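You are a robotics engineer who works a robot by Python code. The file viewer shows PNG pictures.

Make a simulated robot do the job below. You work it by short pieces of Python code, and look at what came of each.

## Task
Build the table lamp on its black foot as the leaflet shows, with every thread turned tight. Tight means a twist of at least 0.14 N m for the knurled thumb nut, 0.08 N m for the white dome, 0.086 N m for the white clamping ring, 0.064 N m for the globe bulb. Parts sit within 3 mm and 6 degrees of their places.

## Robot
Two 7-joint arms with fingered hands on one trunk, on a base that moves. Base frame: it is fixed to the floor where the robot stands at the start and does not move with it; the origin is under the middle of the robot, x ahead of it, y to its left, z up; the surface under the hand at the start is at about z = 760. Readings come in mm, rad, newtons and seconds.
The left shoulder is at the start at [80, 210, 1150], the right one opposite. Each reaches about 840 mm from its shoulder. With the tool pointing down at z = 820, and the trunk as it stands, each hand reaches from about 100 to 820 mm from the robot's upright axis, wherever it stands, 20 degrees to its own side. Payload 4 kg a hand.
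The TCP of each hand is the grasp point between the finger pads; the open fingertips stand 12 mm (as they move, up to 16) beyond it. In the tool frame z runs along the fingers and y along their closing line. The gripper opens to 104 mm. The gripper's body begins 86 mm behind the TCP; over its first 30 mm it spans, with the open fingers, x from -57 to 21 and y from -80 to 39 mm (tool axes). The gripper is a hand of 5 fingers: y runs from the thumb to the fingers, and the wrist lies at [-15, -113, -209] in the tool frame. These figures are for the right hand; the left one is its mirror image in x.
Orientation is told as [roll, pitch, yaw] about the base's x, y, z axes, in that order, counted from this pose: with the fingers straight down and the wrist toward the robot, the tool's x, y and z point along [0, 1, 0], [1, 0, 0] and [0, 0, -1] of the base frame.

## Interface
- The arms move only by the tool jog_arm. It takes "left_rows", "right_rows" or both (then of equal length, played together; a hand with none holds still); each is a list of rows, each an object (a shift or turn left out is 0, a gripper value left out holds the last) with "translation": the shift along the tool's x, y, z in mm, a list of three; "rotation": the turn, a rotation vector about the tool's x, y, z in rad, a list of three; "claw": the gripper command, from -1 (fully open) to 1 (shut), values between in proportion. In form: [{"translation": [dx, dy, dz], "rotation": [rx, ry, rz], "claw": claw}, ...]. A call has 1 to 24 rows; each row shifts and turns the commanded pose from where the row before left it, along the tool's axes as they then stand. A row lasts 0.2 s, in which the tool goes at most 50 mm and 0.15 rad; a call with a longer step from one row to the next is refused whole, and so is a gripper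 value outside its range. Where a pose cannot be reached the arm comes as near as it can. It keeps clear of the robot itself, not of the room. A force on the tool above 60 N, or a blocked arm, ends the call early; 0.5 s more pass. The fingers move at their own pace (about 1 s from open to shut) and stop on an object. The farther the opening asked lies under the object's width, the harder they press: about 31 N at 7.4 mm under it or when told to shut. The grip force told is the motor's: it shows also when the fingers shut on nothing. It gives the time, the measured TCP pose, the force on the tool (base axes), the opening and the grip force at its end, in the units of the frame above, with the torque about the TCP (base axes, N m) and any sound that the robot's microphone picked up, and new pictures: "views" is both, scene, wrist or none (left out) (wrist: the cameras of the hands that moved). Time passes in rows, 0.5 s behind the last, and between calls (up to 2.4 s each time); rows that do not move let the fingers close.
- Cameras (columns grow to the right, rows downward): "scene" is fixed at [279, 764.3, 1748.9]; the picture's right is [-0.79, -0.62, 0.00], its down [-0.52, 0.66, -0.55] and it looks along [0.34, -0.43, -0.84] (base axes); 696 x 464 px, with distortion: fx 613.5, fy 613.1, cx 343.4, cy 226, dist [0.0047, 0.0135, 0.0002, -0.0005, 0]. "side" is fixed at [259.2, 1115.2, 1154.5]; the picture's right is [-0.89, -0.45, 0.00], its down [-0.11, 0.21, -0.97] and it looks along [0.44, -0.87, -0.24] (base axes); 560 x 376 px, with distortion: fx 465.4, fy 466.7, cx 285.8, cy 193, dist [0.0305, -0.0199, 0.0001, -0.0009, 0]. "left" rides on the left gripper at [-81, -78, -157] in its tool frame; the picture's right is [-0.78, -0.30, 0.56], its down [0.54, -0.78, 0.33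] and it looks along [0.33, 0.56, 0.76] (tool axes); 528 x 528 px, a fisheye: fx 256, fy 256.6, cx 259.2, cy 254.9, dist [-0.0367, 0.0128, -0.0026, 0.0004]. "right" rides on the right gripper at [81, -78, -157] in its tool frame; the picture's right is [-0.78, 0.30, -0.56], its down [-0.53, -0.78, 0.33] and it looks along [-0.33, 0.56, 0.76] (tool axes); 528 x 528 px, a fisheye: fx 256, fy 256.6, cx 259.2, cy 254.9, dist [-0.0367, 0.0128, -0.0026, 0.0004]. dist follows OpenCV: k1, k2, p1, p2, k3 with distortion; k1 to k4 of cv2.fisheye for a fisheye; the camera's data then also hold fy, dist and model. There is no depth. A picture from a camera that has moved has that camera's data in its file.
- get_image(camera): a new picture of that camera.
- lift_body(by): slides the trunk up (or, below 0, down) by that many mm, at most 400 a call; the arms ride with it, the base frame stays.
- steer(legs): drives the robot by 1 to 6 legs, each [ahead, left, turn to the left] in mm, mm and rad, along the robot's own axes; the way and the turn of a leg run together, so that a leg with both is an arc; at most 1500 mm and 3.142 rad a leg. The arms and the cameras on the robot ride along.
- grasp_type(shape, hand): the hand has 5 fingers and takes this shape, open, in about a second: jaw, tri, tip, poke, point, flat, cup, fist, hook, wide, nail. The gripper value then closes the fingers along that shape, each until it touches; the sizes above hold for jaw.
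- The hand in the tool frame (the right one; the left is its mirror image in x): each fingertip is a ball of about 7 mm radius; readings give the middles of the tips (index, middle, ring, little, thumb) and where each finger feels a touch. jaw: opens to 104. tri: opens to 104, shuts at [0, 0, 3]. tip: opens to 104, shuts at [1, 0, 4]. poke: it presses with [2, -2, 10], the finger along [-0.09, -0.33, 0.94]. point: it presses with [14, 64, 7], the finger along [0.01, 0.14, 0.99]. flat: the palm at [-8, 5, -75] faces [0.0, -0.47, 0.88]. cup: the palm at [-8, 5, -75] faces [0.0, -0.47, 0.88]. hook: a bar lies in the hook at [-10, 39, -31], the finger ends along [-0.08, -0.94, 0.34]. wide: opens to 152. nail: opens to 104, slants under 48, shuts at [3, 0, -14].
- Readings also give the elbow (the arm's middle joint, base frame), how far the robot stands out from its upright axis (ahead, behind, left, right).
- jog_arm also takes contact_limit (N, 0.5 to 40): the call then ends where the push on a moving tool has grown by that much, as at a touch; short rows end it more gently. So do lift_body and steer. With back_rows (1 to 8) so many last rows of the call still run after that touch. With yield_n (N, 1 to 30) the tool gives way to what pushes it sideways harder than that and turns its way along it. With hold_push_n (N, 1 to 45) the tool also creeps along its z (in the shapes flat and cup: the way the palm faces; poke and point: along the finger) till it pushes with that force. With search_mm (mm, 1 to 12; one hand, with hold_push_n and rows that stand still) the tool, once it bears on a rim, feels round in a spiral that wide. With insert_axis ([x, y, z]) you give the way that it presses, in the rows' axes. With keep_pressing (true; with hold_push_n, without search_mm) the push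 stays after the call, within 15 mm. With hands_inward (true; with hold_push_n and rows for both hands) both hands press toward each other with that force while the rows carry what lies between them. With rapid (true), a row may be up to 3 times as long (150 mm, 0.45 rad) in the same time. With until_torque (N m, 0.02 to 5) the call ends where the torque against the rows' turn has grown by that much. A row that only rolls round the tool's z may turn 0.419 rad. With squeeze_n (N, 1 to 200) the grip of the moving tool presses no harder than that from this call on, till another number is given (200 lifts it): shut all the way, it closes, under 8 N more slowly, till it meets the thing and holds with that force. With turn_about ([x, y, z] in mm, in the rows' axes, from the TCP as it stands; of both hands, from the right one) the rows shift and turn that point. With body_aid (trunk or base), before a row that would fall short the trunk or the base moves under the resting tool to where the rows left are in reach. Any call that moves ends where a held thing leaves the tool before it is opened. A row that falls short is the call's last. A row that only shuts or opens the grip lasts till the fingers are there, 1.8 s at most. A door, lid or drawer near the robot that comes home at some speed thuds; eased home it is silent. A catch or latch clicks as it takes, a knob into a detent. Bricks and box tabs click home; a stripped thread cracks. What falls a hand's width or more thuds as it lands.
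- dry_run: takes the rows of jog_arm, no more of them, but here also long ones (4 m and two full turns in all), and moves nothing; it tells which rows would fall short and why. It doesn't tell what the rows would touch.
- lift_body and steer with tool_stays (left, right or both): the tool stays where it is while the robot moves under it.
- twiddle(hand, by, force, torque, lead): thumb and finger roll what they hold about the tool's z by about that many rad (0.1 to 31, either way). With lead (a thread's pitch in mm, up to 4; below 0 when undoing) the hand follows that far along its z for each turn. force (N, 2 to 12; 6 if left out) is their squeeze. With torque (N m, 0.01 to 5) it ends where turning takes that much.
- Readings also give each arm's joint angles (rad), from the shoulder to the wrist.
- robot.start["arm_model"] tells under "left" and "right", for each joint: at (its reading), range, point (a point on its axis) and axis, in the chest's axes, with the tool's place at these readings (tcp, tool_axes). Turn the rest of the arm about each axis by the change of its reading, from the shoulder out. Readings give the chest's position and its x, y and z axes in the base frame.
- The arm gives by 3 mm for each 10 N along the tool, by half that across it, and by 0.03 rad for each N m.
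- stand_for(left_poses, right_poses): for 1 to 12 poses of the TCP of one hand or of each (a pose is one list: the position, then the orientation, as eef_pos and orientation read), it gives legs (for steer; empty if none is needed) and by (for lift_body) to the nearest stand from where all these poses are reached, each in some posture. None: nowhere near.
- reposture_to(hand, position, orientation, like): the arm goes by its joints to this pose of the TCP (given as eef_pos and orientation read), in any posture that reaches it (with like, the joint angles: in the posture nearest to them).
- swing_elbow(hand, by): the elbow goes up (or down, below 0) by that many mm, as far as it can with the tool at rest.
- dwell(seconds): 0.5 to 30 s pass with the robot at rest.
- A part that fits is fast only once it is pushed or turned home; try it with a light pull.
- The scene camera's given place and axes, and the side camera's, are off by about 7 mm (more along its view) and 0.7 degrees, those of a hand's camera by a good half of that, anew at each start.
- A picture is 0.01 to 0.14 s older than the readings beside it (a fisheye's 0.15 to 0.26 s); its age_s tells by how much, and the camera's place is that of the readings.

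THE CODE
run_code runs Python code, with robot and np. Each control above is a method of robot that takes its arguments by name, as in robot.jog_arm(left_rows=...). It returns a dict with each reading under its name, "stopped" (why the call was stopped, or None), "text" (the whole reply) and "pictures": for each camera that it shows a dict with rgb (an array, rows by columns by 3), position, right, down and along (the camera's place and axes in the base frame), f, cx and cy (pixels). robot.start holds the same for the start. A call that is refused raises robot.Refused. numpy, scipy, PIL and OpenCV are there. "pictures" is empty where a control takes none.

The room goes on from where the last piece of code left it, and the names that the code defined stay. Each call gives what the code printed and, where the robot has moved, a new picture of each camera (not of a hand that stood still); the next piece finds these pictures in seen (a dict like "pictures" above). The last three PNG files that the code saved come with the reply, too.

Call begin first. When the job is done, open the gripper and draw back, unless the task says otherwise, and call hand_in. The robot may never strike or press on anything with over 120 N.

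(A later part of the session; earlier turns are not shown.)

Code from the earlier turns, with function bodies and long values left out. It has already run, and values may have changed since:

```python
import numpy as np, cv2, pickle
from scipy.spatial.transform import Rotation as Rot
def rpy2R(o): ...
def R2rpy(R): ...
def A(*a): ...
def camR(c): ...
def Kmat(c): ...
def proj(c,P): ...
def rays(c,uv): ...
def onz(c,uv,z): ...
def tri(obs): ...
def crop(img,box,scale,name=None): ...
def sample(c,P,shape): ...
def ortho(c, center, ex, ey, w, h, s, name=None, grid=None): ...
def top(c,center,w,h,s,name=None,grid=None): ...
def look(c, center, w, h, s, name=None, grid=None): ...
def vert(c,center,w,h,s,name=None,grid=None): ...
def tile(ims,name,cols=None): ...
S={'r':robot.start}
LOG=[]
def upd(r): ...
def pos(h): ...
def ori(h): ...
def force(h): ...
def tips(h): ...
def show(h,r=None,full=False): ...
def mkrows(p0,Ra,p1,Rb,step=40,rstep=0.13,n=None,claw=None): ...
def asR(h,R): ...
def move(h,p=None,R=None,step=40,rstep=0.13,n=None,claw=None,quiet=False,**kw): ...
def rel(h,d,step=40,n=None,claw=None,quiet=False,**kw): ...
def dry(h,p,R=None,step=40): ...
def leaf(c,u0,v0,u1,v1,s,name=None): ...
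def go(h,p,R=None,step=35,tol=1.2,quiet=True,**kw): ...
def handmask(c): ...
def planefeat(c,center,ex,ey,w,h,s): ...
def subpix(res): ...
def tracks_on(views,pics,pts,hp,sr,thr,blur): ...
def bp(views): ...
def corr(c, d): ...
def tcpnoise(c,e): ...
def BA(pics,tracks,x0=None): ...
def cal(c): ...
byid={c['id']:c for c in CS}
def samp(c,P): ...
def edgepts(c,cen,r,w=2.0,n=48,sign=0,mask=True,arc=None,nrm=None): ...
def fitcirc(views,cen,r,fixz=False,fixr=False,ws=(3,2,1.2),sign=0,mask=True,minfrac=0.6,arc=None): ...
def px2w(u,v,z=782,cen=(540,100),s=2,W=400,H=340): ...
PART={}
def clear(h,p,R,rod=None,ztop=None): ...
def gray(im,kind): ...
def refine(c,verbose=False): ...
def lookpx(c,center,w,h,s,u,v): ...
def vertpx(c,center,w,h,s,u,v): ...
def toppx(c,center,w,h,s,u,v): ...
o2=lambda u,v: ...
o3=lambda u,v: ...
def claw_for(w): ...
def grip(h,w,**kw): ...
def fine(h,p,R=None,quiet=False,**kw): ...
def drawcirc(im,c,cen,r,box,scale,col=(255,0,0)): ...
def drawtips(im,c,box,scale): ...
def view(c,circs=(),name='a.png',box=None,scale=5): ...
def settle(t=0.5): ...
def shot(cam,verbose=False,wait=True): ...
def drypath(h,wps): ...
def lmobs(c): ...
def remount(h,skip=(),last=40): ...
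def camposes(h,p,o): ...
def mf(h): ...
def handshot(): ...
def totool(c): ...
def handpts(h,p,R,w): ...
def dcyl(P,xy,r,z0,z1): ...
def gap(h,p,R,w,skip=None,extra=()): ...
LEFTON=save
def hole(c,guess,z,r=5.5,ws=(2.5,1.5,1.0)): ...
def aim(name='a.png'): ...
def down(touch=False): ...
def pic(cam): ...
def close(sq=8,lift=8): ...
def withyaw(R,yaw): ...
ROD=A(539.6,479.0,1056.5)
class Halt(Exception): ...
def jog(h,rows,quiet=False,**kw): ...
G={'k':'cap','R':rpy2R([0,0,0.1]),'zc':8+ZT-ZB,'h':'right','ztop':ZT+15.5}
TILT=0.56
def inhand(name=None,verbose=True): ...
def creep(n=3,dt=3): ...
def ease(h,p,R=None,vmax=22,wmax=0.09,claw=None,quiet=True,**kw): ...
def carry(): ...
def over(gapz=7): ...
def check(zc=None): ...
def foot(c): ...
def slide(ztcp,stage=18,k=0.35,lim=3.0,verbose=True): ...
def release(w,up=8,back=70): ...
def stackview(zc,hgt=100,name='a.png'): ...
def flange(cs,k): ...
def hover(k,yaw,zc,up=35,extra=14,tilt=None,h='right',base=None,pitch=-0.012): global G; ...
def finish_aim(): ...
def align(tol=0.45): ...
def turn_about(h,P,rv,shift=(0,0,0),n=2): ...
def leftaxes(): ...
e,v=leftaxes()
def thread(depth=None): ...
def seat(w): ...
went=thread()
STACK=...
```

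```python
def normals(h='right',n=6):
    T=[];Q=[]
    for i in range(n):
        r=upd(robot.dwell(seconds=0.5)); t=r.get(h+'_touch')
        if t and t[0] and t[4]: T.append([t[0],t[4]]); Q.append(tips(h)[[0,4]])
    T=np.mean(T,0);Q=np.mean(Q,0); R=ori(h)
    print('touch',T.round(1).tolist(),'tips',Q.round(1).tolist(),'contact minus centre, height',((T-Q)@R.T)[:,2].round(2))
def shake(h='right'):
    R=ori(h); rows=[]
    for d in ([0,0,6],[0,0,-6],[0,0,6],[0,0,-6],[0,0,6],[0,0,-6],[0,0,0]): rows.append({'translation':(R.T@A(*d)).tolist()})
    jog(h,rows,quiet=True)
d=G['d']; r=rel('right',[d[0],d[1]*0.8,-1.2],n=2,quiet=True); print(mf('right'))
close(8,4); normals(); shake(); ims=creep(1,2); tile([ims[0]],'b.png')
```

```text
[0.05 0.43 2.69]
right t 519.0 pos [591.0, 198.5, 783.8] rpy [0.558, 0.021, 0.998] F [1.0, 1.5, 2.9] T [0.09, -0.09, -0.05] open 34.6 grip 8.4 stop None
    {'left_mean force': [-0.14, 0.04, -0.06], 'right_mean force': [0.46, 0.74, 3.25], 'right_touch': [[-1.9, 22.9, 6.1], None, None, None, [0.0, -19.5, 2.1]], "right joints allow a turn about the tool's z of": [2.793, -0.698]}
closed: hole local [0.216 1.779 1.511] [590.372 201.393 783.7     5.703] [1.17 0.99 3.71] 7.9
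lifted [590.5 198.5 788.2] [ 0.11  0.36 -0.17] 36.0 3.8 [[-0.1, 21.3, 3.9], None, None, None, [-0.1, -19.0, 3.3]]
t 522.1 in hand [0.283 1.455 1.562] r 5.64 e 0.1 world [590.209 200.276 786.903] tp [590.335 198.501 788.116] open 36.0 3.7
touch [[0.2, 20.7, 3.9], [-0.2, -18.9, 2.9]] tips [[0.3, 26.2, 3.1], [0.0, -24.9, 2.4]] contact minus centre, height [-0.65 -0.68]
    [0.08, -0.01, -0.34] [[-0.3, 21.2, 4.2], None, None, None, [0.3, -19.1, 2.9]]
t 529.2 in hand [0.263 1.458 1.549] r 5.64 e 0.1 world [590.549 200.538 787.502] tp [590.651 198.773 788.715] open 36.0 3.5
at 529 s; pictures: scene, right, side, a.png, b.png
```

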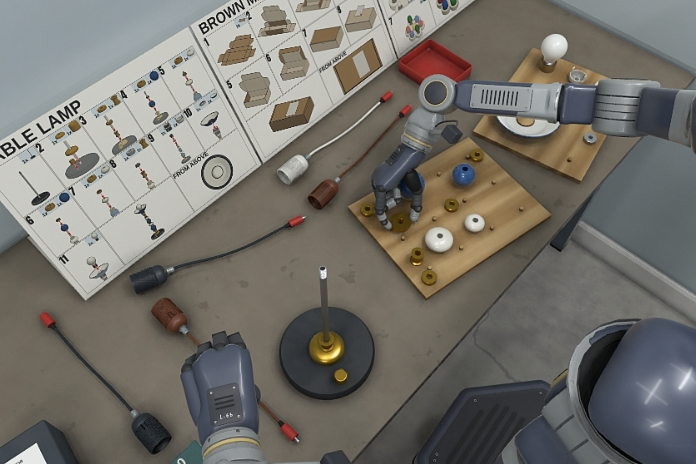

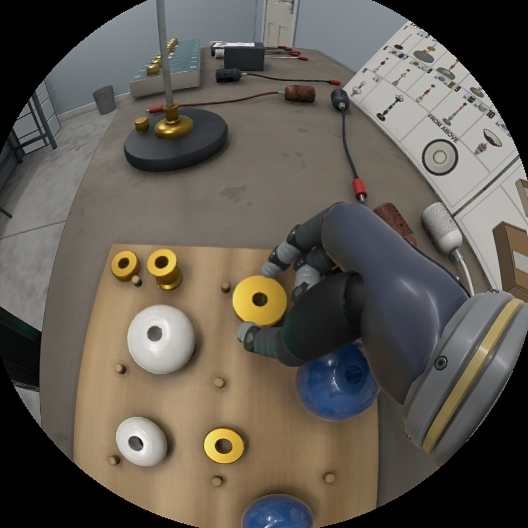

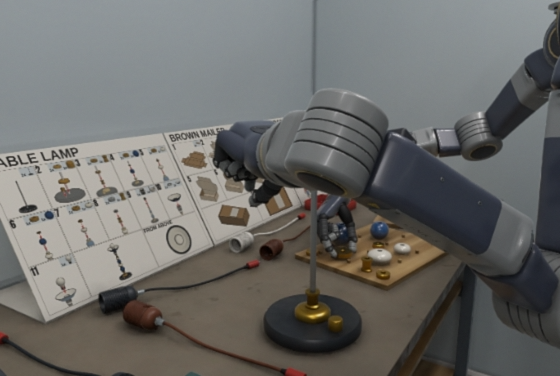

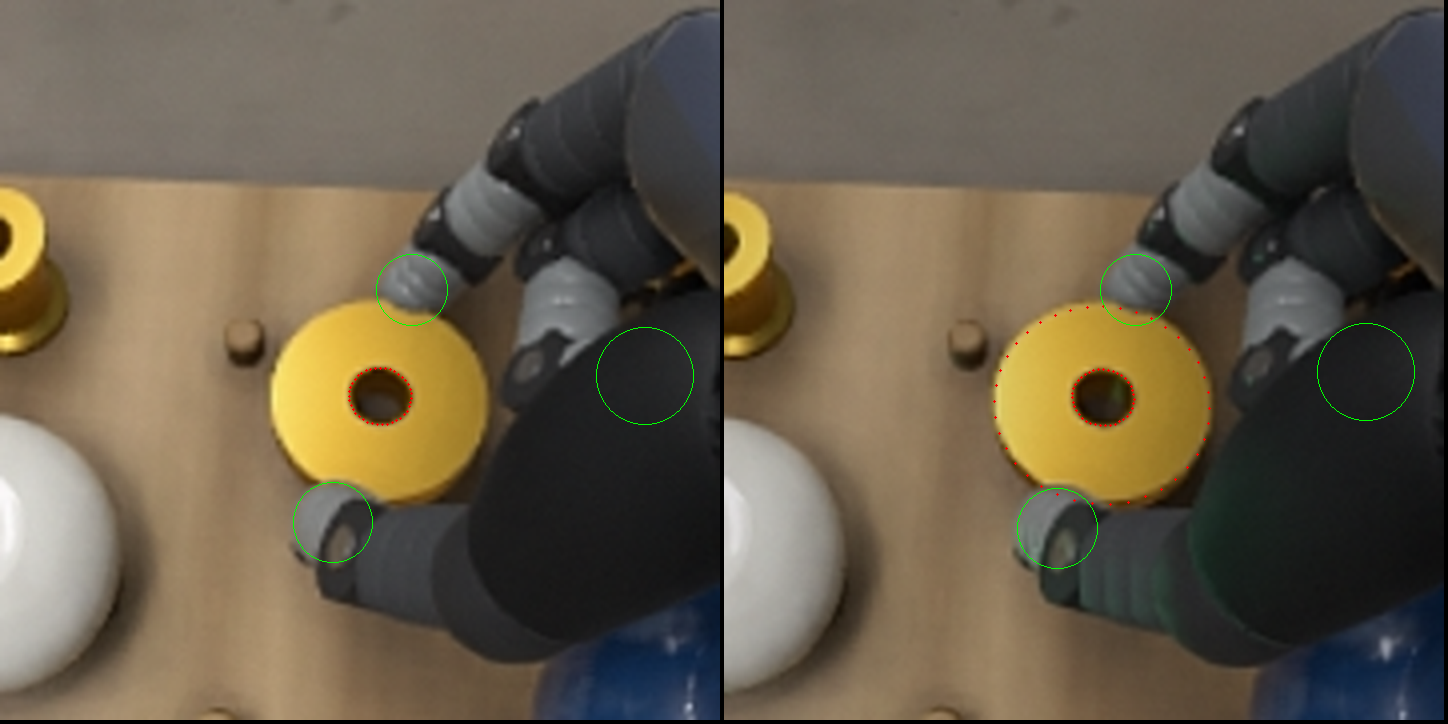

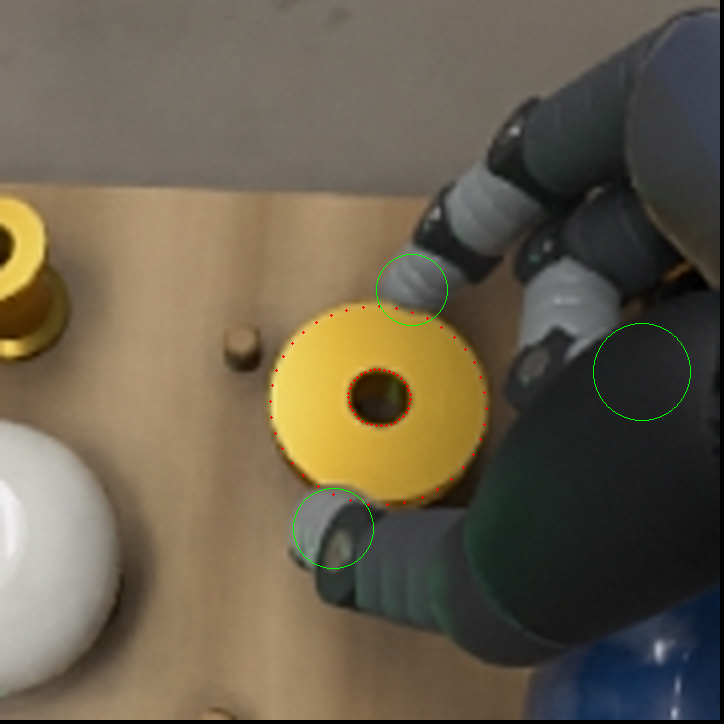

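```python
LEFTON.discard('wide')
carry(); d=over(6); align()
```

```text
t 535.9 in hand [0.285 1.427 1.56 ] r 5.69 e 0.11 world [588.892 351.485 888.269] tp [588.097 349.905 889.461] open 35.8 3.3
t 540.4 in hand [0.217 1.329 1.524] r 5.66 e 0.11 world [ 573.497  390.826 1109.203] tp [ 572.745  389.374 1110.413] open 36.5 3.0
[459.0, -31.0, 1144.6]
right t 544.7 pos [538.9, 477.5, 1074.3] rpy [0.56, 0.018, 0.45] F [0.6, 0.4, 0.0] T [-0.02, -0.01, 0.0] open 36.7 grip 3.2 stop None
    {'right_touch': [[-0.4, 21.8, 4.0], None, None, None, [0.2, -19.3, 3.1]], "right joints allow a turn about the tool's z of": [2.094, -2.443]}
[473.8, 36.3, 1137.5]
t 545.2 in hand [0.089 1.222 1.445] r 5.68 e 0.11 world [ 540.603  479.146 1073.35 ] tp [ 539.89   477.866 1074.551] open 36.7 3.7
rod - bore [ -1.003  -0.146 -16.85 ]
grid centre z 1060
foot [539.743 479.48  778.5    79.739] d [-1.007 -0.056]
t 546.6 in hand [0.104 1.252 1.452] r 5.67 e 0.1 world [ 540.251  478.723 1072.617] tp [ 539.518  477.415 1073.816] open 36.7 3.4
rod - bore [ -0.651   0.277 -16.117]
grid centre z 1060
foot [540.197 479.174 778.5    79.679] d [-0.427  0.213]
t 547.6 in hand [0.111 1.273 1.456] r 5.68 e 0.09 world [ 540.226  478.721 1072.717] tp [ 539.476  477.396 1073.916] open 36.7 3.7
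rod - bore [ -0.626   0.279 -16.217]
grid centre z 1060
foot [540.423 479.299 778.5    79.749] d [-0.289  0.278]
at 548 s; pictures: scene, right, side, b.png, a.png
```

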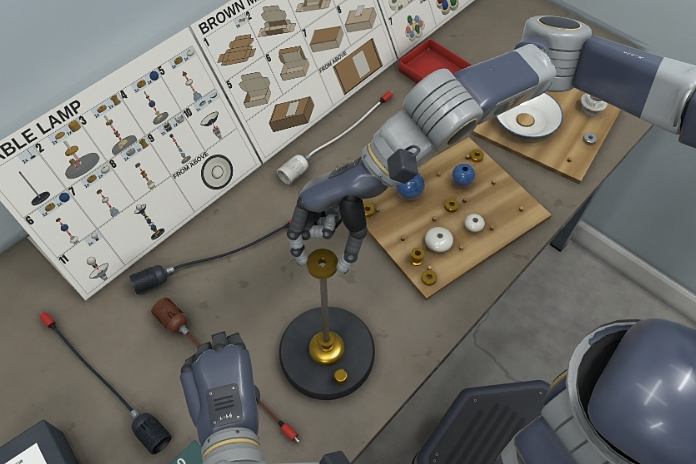

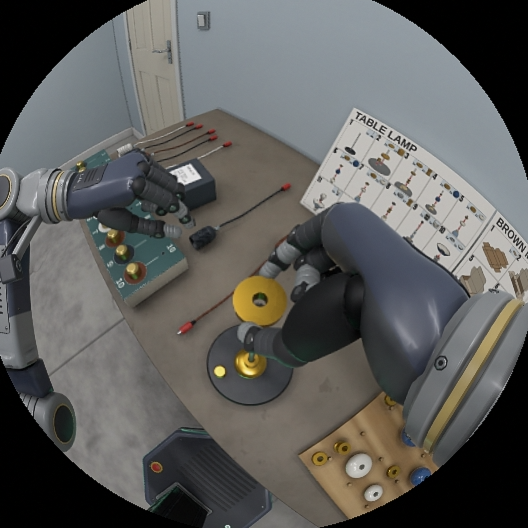

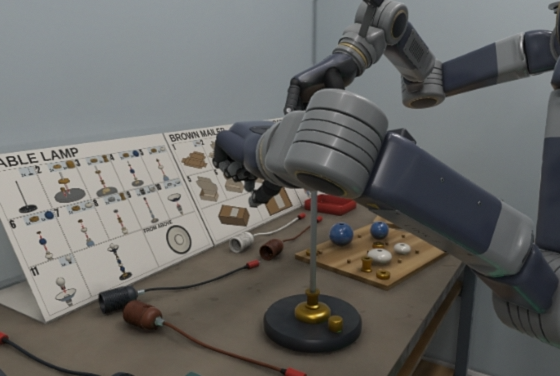

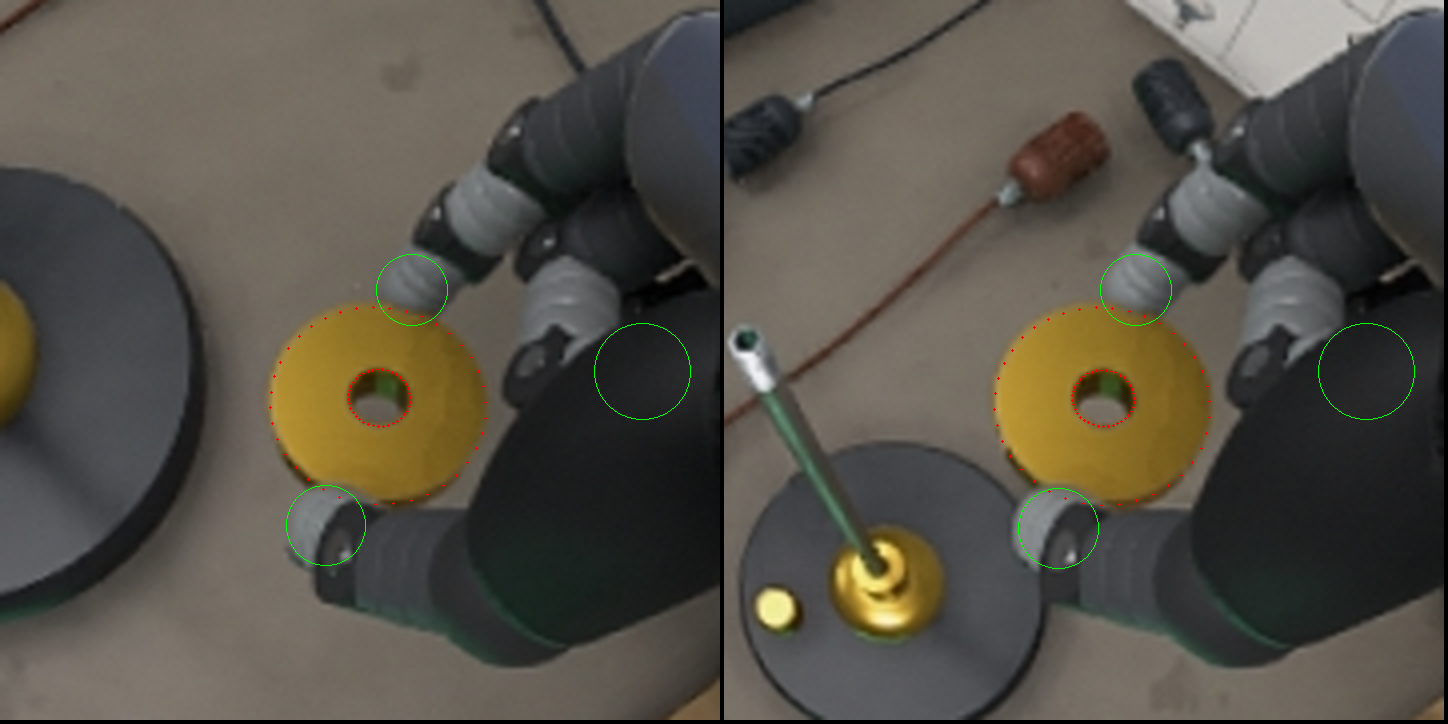

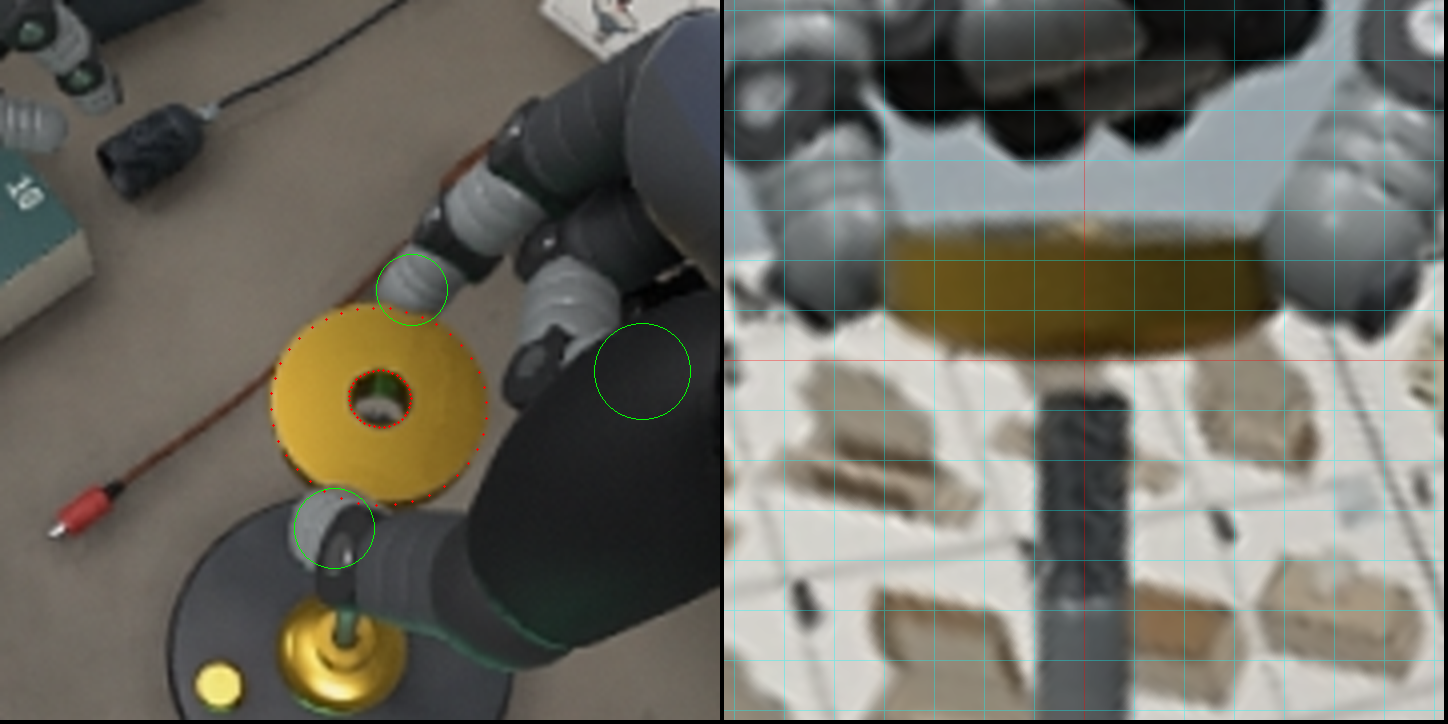

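```python
near=[c for c in LOG if c['name']=='right' and c['position'][0]>740 and c['position'][1]>400]
print([(c['id'],c['position'].round()) for c in near])
cs=[refine(cal(near[0])),byid[10],byid[11],byid[12]]
tile([leaf(c,190,15,230,70,11) for c in cs],'a.png')
```

```text
[(82, array([750., 434., 988.])), (83, array([755., 442., 933.])), (84, array([753., 440., 928.]))]
at 548 s; pictures: a.png
```

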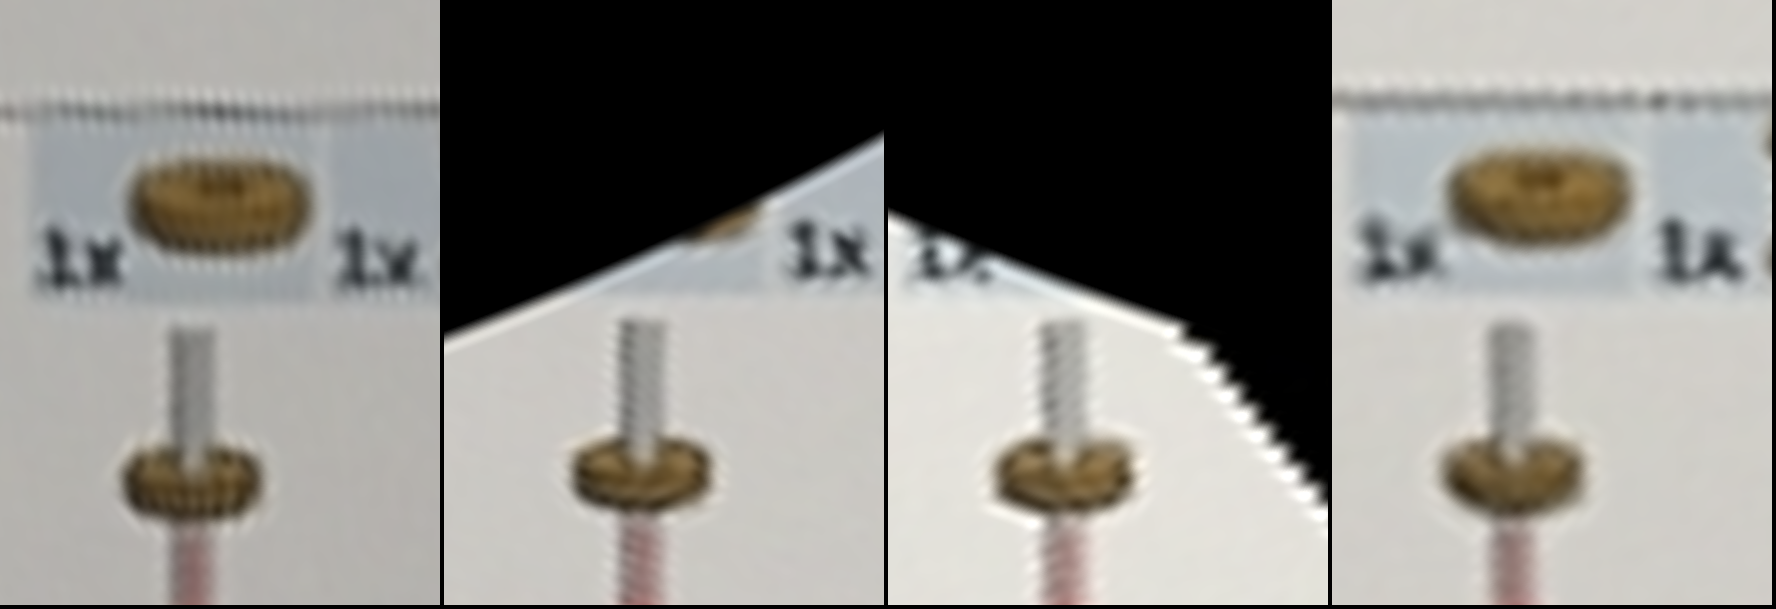

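```python
went=thread()
if went>5: seat(56); STACK+=12
else: check()
```

```text
right t 549.8 pos [537.4, 477.1, 1068.0] rpy [0.56, 0.018, 0.45] F [0.7, 0.7, -1.6] T [0.02, -0.02, -0.02] open 34.2 grip 4.6 stop stopped in row 8 (right hand): the force on the tool changed by as much as was asked; the commanded pose now lies on the row's line, as far along as the tool got
    {'right_touch': [[-1.1, 21.7, 4.6], None, None, None, [0.8, -19.2, 3.1]], "right joints allow a turn about the tool's z of": [2.094, -2.443], 'stopped in row 8 (right hand)': "the force on the tool changed by as much as was asked; the commanded pose now lies on the row's line, as far along as the tool got"}
in by 2.4 [ 0.87  0.3  -0.83]
t 550.9 in hand [0.075 1.195 1.435] r 5.66 e 0.1 world [ 538.911  478.763 1066.459] tp [ 538.213  477.511 1067.659] open 34.9 3.8
rod - bore [ 0.689  0.237 -9.959]
grid centre z 1055
at 551 s; pictures: scene, right, side, a.png
```

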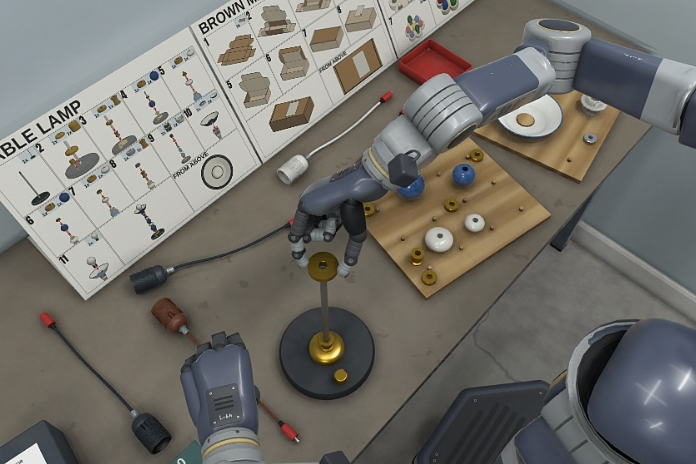

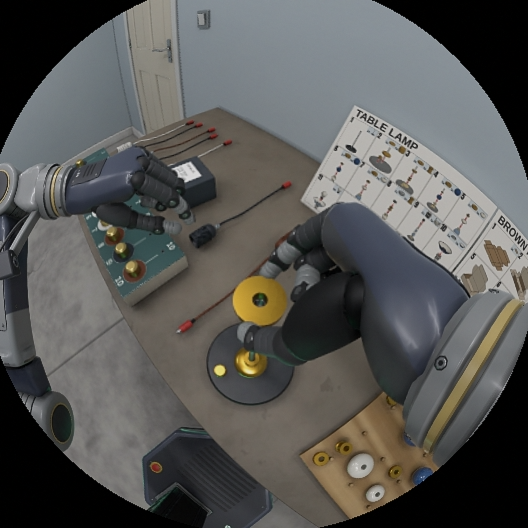

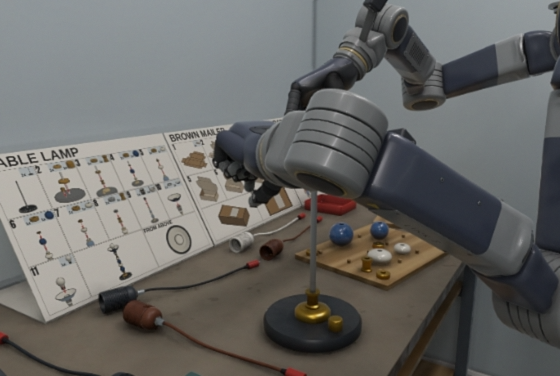

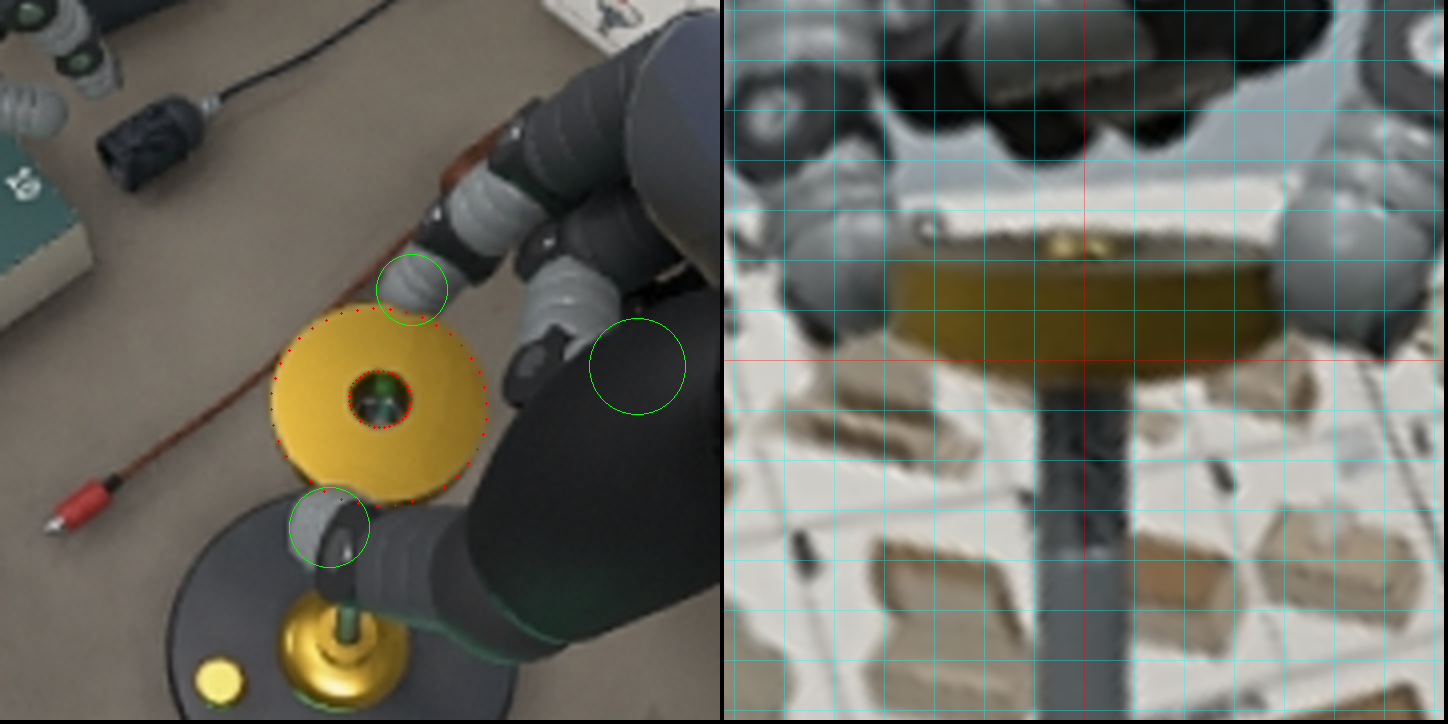

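```python
def thread():
    z0=pos('right')[2]; gapz=G['hole'][2]-G['hh']-ROD[2]; want=min(G['hh'],14)+2; went=-gapz; f=np.zeros(3)
    for i in range(4):
        depth=want-went; fl=np.clip(0.5*np.where(np.abs(f[:2])>0.35,f[:2],0),-1,1); R=ori('right')
        rows=([{'translation':(R.T@A(fl[0],fl[1],0)).tolist()}] if i else [])+mkrows(np.zeros(3),R,A(0,0,-depth),R,step=max(1.0,depth/22))
        r=jog('right',rows,quiet=True,contact_limit=2.5); f=mf('right'); new=z0-pos('right')[2]-gapz
        print('in by',round(new,1),f)
        if new>want-4 or (i and new<went+0.7): went=new; break
        went=new
    return went
went=thread()
if went>5: seat(56); STACK+=12
else: check()
```

```text
in by 13.8 [ 1.59 -0.41  0.81]
[ 537.4  477.4 1049.8] [ 1.39  1.5  -1.37] stop  [0, 4]
[ 537.7  479.1 1043.9] [-0.88 -0.5  -3.45] stop  [0, 4]
[ 537.7  479.  1022.6] [ 0.95  0.15 -0.19]   [0, 4]
[ 537.8  479.1 1000.8] [ 0.79 -0.24  0.3 ]   [0, 1, 4]
[537.8 478.6 980.5] [ 0.58 -0.29  1.38]   [0, 4]
[538.  479.6 976.1] [-0.55  0.59 -3.21] stop  [0, 4]
[536.9 479.2 975.1] [0.19 0.55 1.32] stop  [0, 4]
[537.2 480.  974. ] [ 0.13  0.27 -0.19] stop  [0, 1, 4]
[537.2 480.2 973.5] [0.23 0.14 0.81] stop  [0, 4]
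[537.6 480.1 973.1] [ 0.08  1.41 -1.67] stop  [0, 4]
[537.3 480.1 971. ] [ 0.2   1.29 -0.13] stop  [0, 1, 4]
[537.5 480.7 970.2] [-0.89  1.61 -2.65] stop  [0, 1, 4]
[537.3 480.3 969.9] [-1.07  1.76  0.14] stop  [0, 4]
[536.6 481.2 968.1] [-1.05 -0.74 -0.65] stop  [0, 1, 4]
[535.9 481.7 965.3] [-1.81  1.14 -2.69] stop  [0, 1, 4]
[535.2 482.8 966.3] [-0.44  2.72 -0.79] stop  [0, 1, 4]
[535.3 483.8 966.1] [-0.66  1.73 -1.66] stop  [0, 1, 4]
[535.3 482.8 963.5] [-1.15  2.14 -1.15] stop  [0, 1, 4]
[534.4 484.3 962.7] [-1.03  0.99 -1.32] stop  [0, 4]
[533.6 485.3 962. ] [ 0.41  0.76 -0.58] stop  [0, 4]
[533.8 486.3 961. ] [-2.23 -0.58 -2.4 ] stop  [0, 4]
[533.3 486.  960.4] [-2.07  1.58 -0.92] stop  [0, 4]
[532.7 485.4 959.2] [ 0.16  2.4  -0.73] stop  [0, 4]
[532.7 485.7 956.9] [ 0.15  0.95 -1.31] stop  [0, 4]
[532.9 486.6 955.2] [-0.93  1.37 -1.44] stop  [0, 4]
[532.6 487.3 954.5] [-1.26  0.68 -0.47] stop  [0, 4]
[532.1 487.1 952.4] [ 1.79  0.88 -2.08] stop  [0]
right t 607.4 pos [533.2, 486.6, 930.7] rpy [0.561, 0.02, 0.451] F [-0.6, 0.2, -0.7] T [-0.02, 0.03, -0.01] open 1.4 grip 5.5 stop stopped in row 6 (right hand): the held thing left the tool; the commanded pose is now the measured one
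    {'right_touch': [[6.1, 19.8, -46.9], None, None, None, None], "right joints allow a turn about the tool's z of": [2.269, -0.524], 'stopped in row 6 (right hand)': 'the held thing left the tool; the commanded pose is now the measured one'}
Traceback (most recent call last):
  File "code85", line 13, in <module>
    if went>5: seat(56); STACK+=12
               ~~~~^^^^
  File "code79", line 9, in seat
    f=slide(zt+4,stage=22)
  File "code72", line 11, in slide
    if 'left the tool' in str(r['stopped']) or any('out of reach' in q for q in r): show(h); raise Halt('slide')
                                                                                             ^^^^^^^^^^^^^^^^^^^
Halt: slide
at 607 s; pictures: scene, right, side
```

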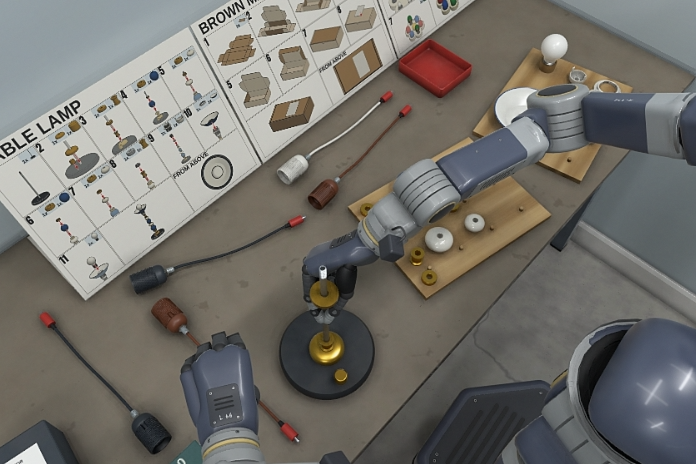

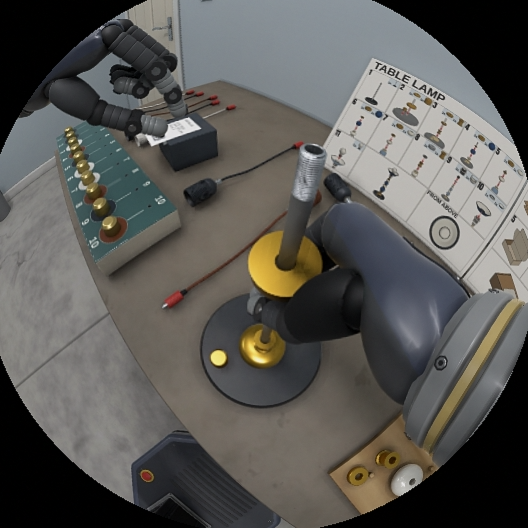

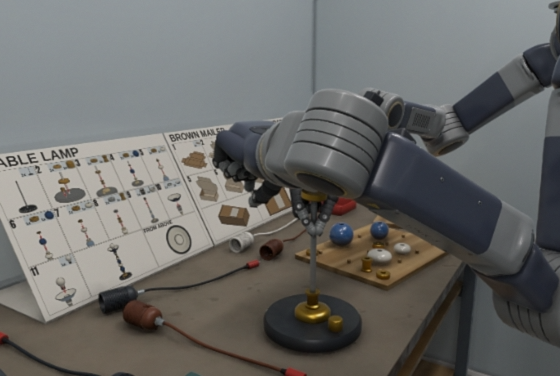

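```python
show('right',full=True); print(mf('right'),S['r'].get('right_touch'))
c=shot('right'); l=shot('left',wait=False); s=shot('scene',wait=False); print(foot(c),c['tp'])
tile([crop(c,(170,170,390,390),3.4),vert(l,[ROD[0],ROD[1],970],125,150,5,grid=10),look(s,[ROD[0],ROD[1],970],125,150,5)],'a.png')
```

```text
right t 607.4 pos [533.2, 486.6, 930.7] rpy [0.561, 0.02, 0.451] F [-0.6, 0.2, -0.7] T [-0.02, 0.03, -0.01] open 1.4 grip 5.5 stop stopped in row 6 (right hand): the held thing left the tool; the commanded pose is now the measured one
    {'right_touch': [[6.1, 19.8, -46.9], None, None, None, None], "right joints allow a turn about the tool's z of": [2.269, -0.524], 'stopped in row 6 (right hand)': 'the held thing left the tool; the commanded pose is now the measured one'}
    tips [[2.7, 3.8, 3.1], [-8.2, -3.4, -57.6], [-24.7, -5.0, -63.9], [-38.5, -5.5, -69.1], [0.1, -4.9, 2.2]] q [0.087, 0.955, -1.333, 1.52, 0.73, -0.946, 1.103] elbow [427.5, 39.2, 1041.5] chest [106.9, 288.7, 1218.4]
[ 0.45  0.2  -0.34] [[7.6, 19.0, -50.0], None, None, None, None]
(array([539.827, 479.022, 778.5  ,  79.047]), np.float64(0.20322984747897976)) [533.461 486.963 929.793]
at 608 s; pictures: scene, side
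```

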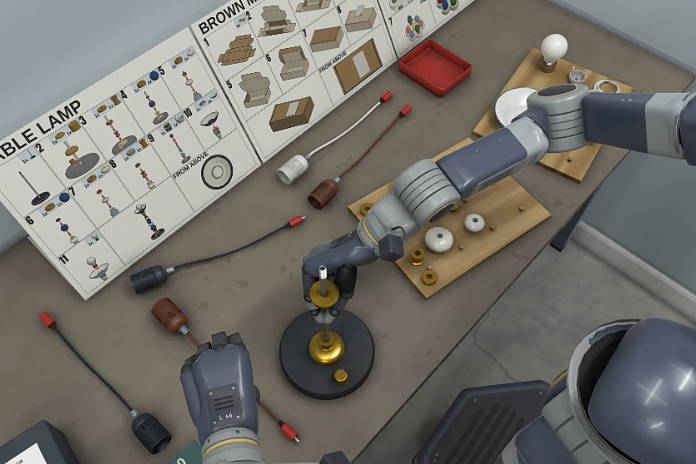

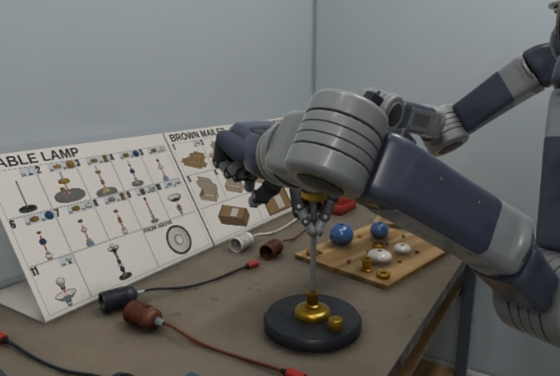

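View /workdir/runs/start0/a.png

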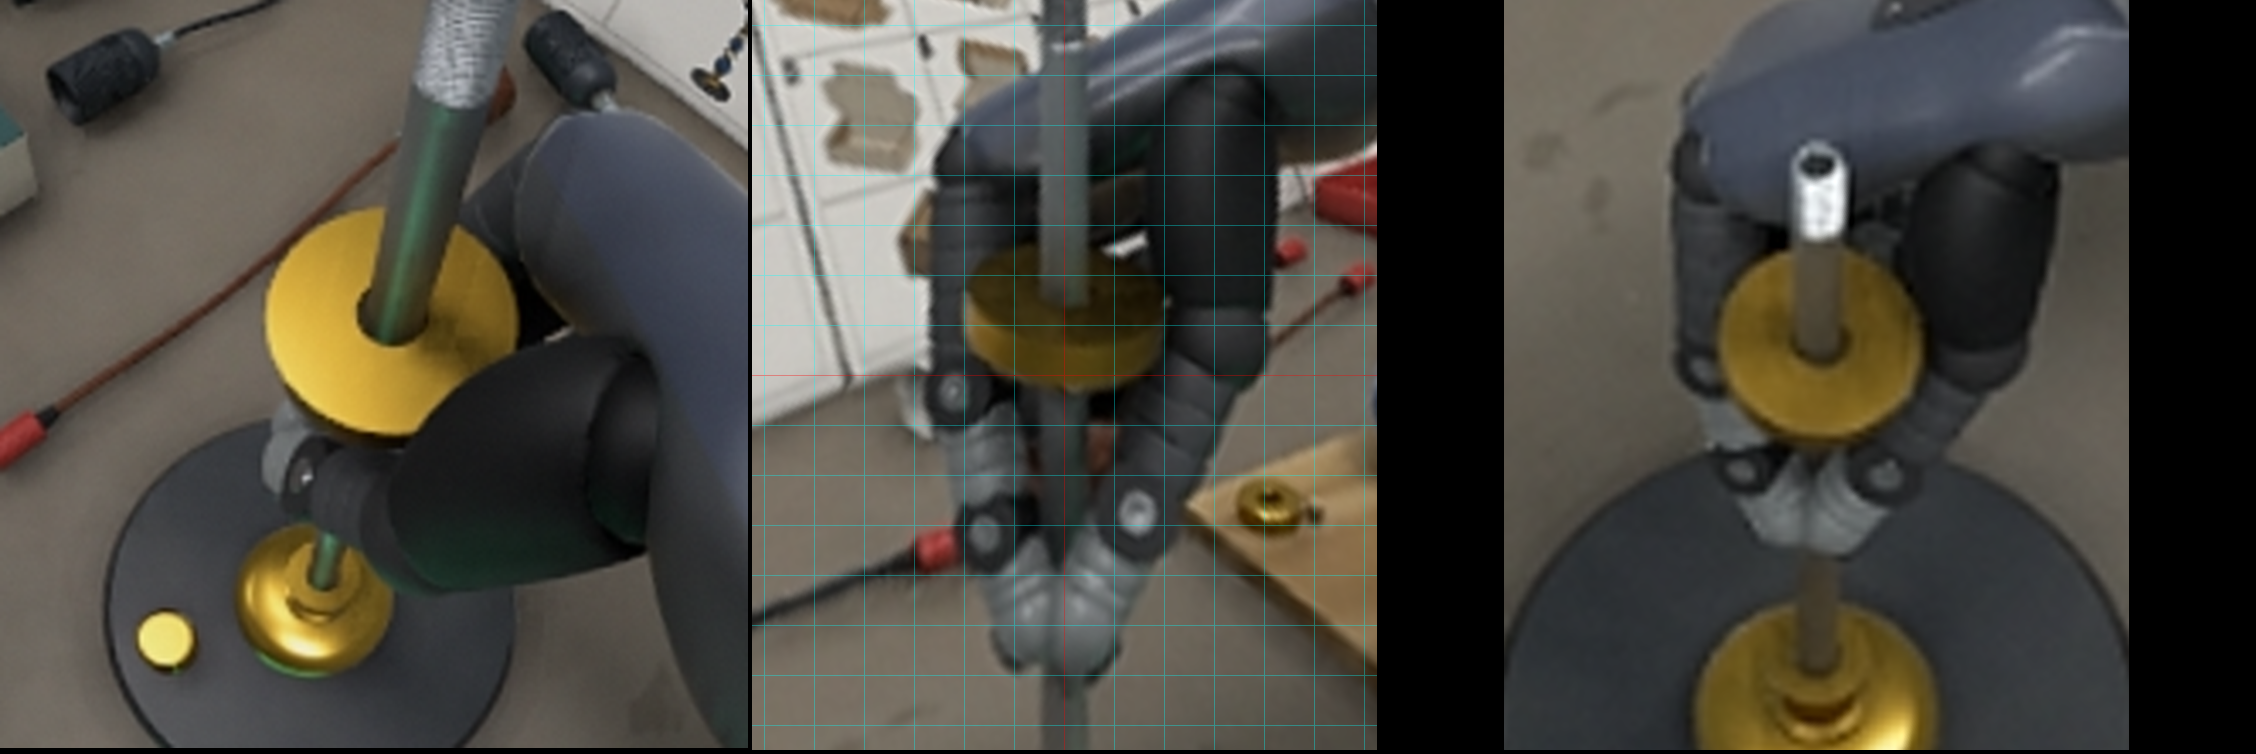

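```python
def peek(zc,name='peek.png'):
    c=shot('right'); l=shot('left',wait=False); s=shot('side',wait=False); print('tp',c['tp'],'F',S['r']['right_mean force'],S['r'].get('right_touch'),S['r']['right_opening'])
    tile([crop(c,(170,170,390,390),3.4),vert(l,[ROD[0],ROD[1],zc],125,150,5,grid=10),vert(s,[ROD[0],ROD[1],zc],125,150,5,grid=10)],name)
r=upd(robot.jog_arm(right_rows=[{'claw':claw_for(20)}])); show('right')
r=rel('right',[6,-8,0],step=2,contact_limit=3)
peek(950)
```

```text
right t 610.2 pos [533.2, 486.5, 930.8] rpy [0.561, 0.02, 0.455] F [0.2, -0.4, 0.1] T [0.01, -0.05, -0.03] open 18.4 grip 0.0 stop None
    {'left_mean force': [0.1, 0.23, 0.17], 'right_mean force': [0.27, -0.2, -0.1], 'right_touch': [None, [-3.7, -3.9, -47.5], None, None, None], "right joints allow a turn about the tool's z of": [2.269, -0.524]}
right t 611.5 pos [539.9, 479.2, 929.7] rpy [0.561, 0.02, 0.455] F [0.4, -0.7, -0.8] T [-0.02, -0.01, 0.03] open 18.4 grip 0.1 stop None
    {"right joints allow a turn about the tool's z of": [2.269, -0.524]}
tp [539.589 478.026 929.439] F [-0.04, 0.2, -0.22] None 18.4
at 612 s; pictures: scene, right, side
```

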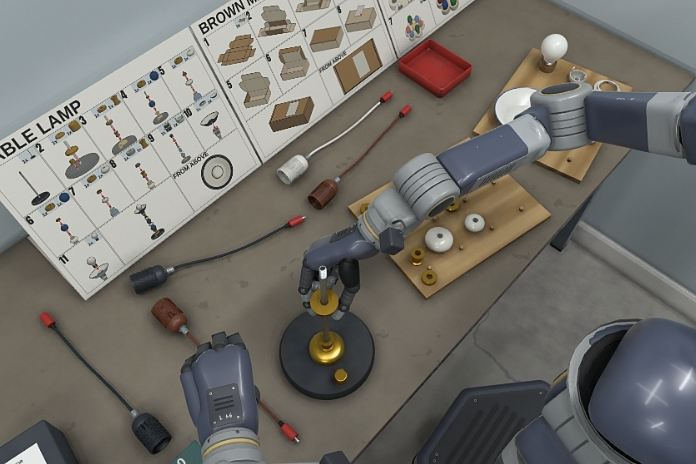

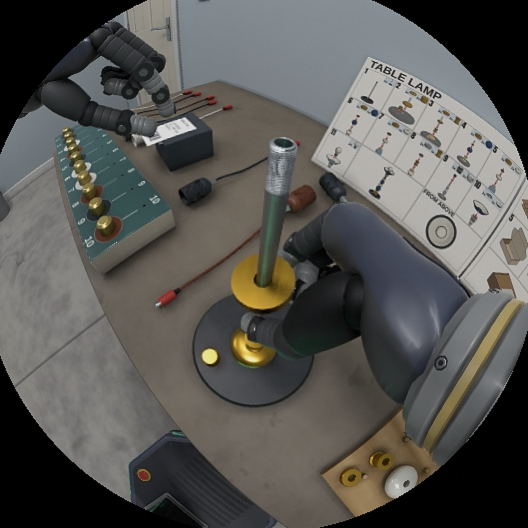

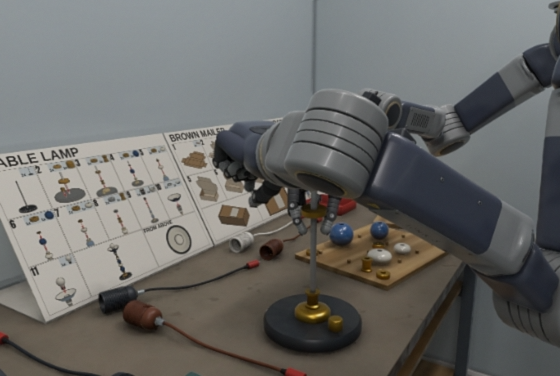

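View /workdir/runs/start0/peek.png

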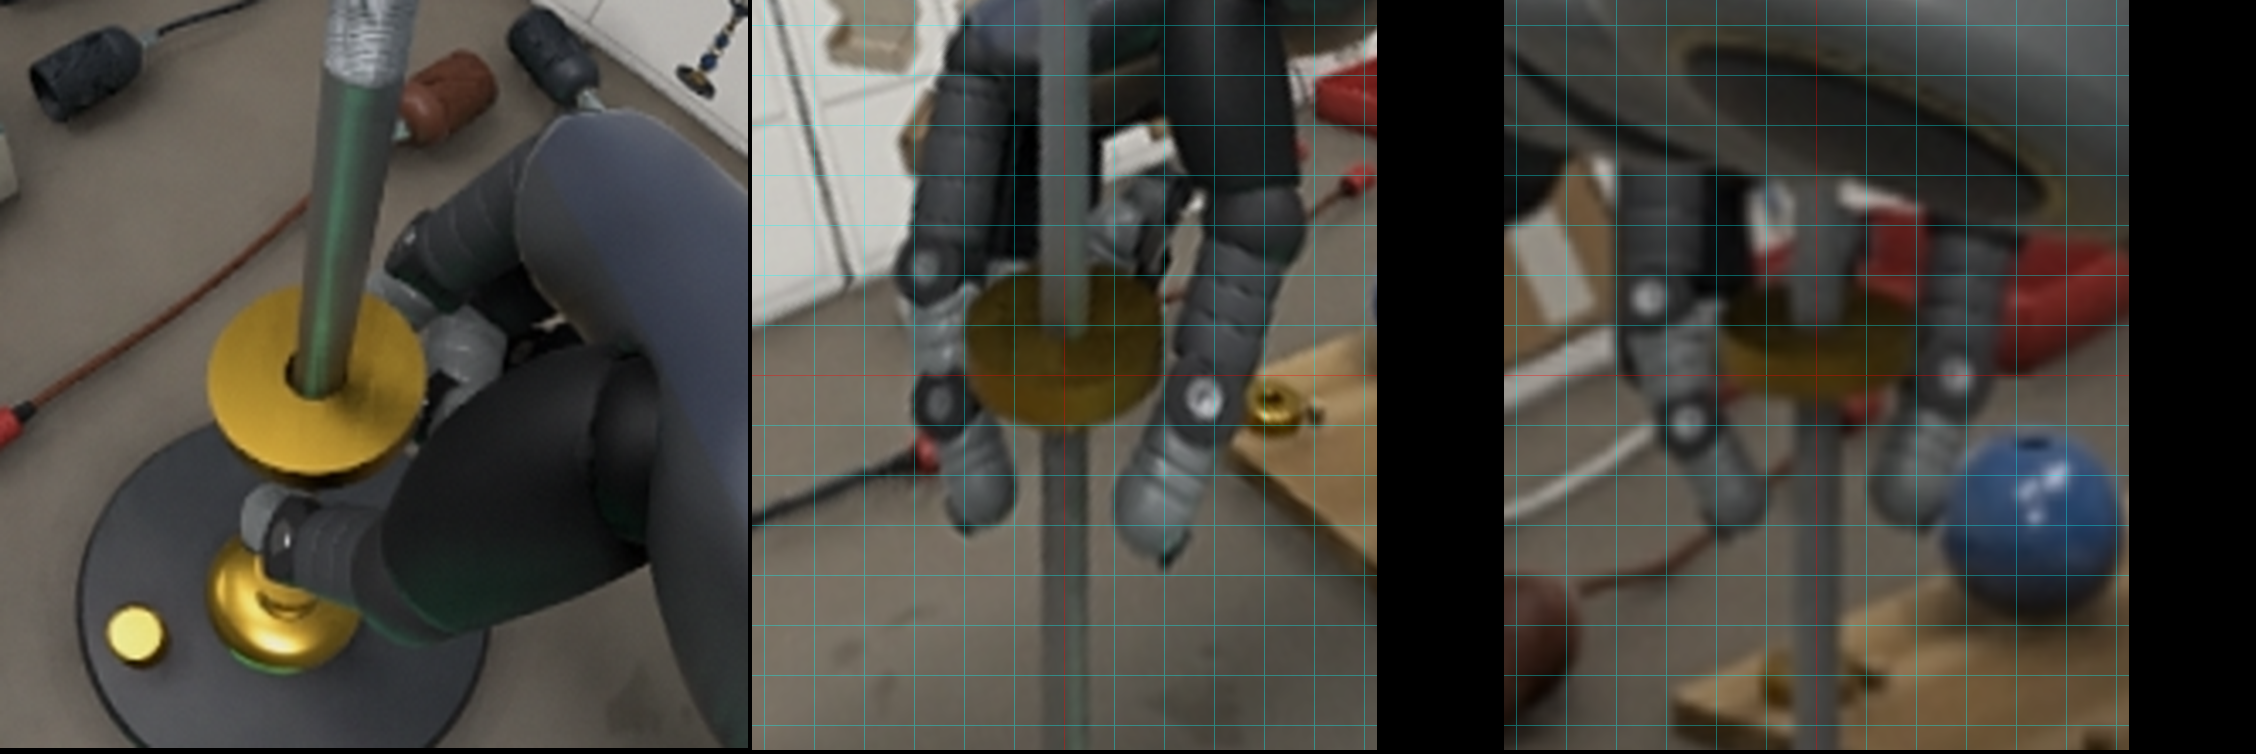

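```python
def peek(zc,name='peek.png'):
    c=shot('right'); l=shot('left',wait=False); s=shot('side',wait=False); print('tp',c['tp'],'F',S['r']['right_mean force'],S['r'].get('right_touch'),S['r']['right_opening'])
    tile([crop(c,(180,170,380,390),3),vert(l,[ROD[0],ROD[1],zc],120,130,5,grid=10),vert(s,[ROD[0],ROD[1],zc],120,130,5,grid=10)],name)
r=rel('right',[0.5,0,-70],step=4,contact_limit=3)
peek(880)
```

```text
right t 616.6 pos [541.4, 478.5, 860.1] rpy [0.561, 0.02, 0.455] F [-0.1, -1.3, -0.2] T [-0.02, -0.01, 0.01] open 18.4 grip 0.0 stop None
    {"right joints allow a turn about the tool's z of": [2.269, -0.349]}
tp [541.076 478.35  860.362] F [0.01, -0.43, -0.34] None 18.4
at 617 s; pictures: scene, right, side, peek.png
```

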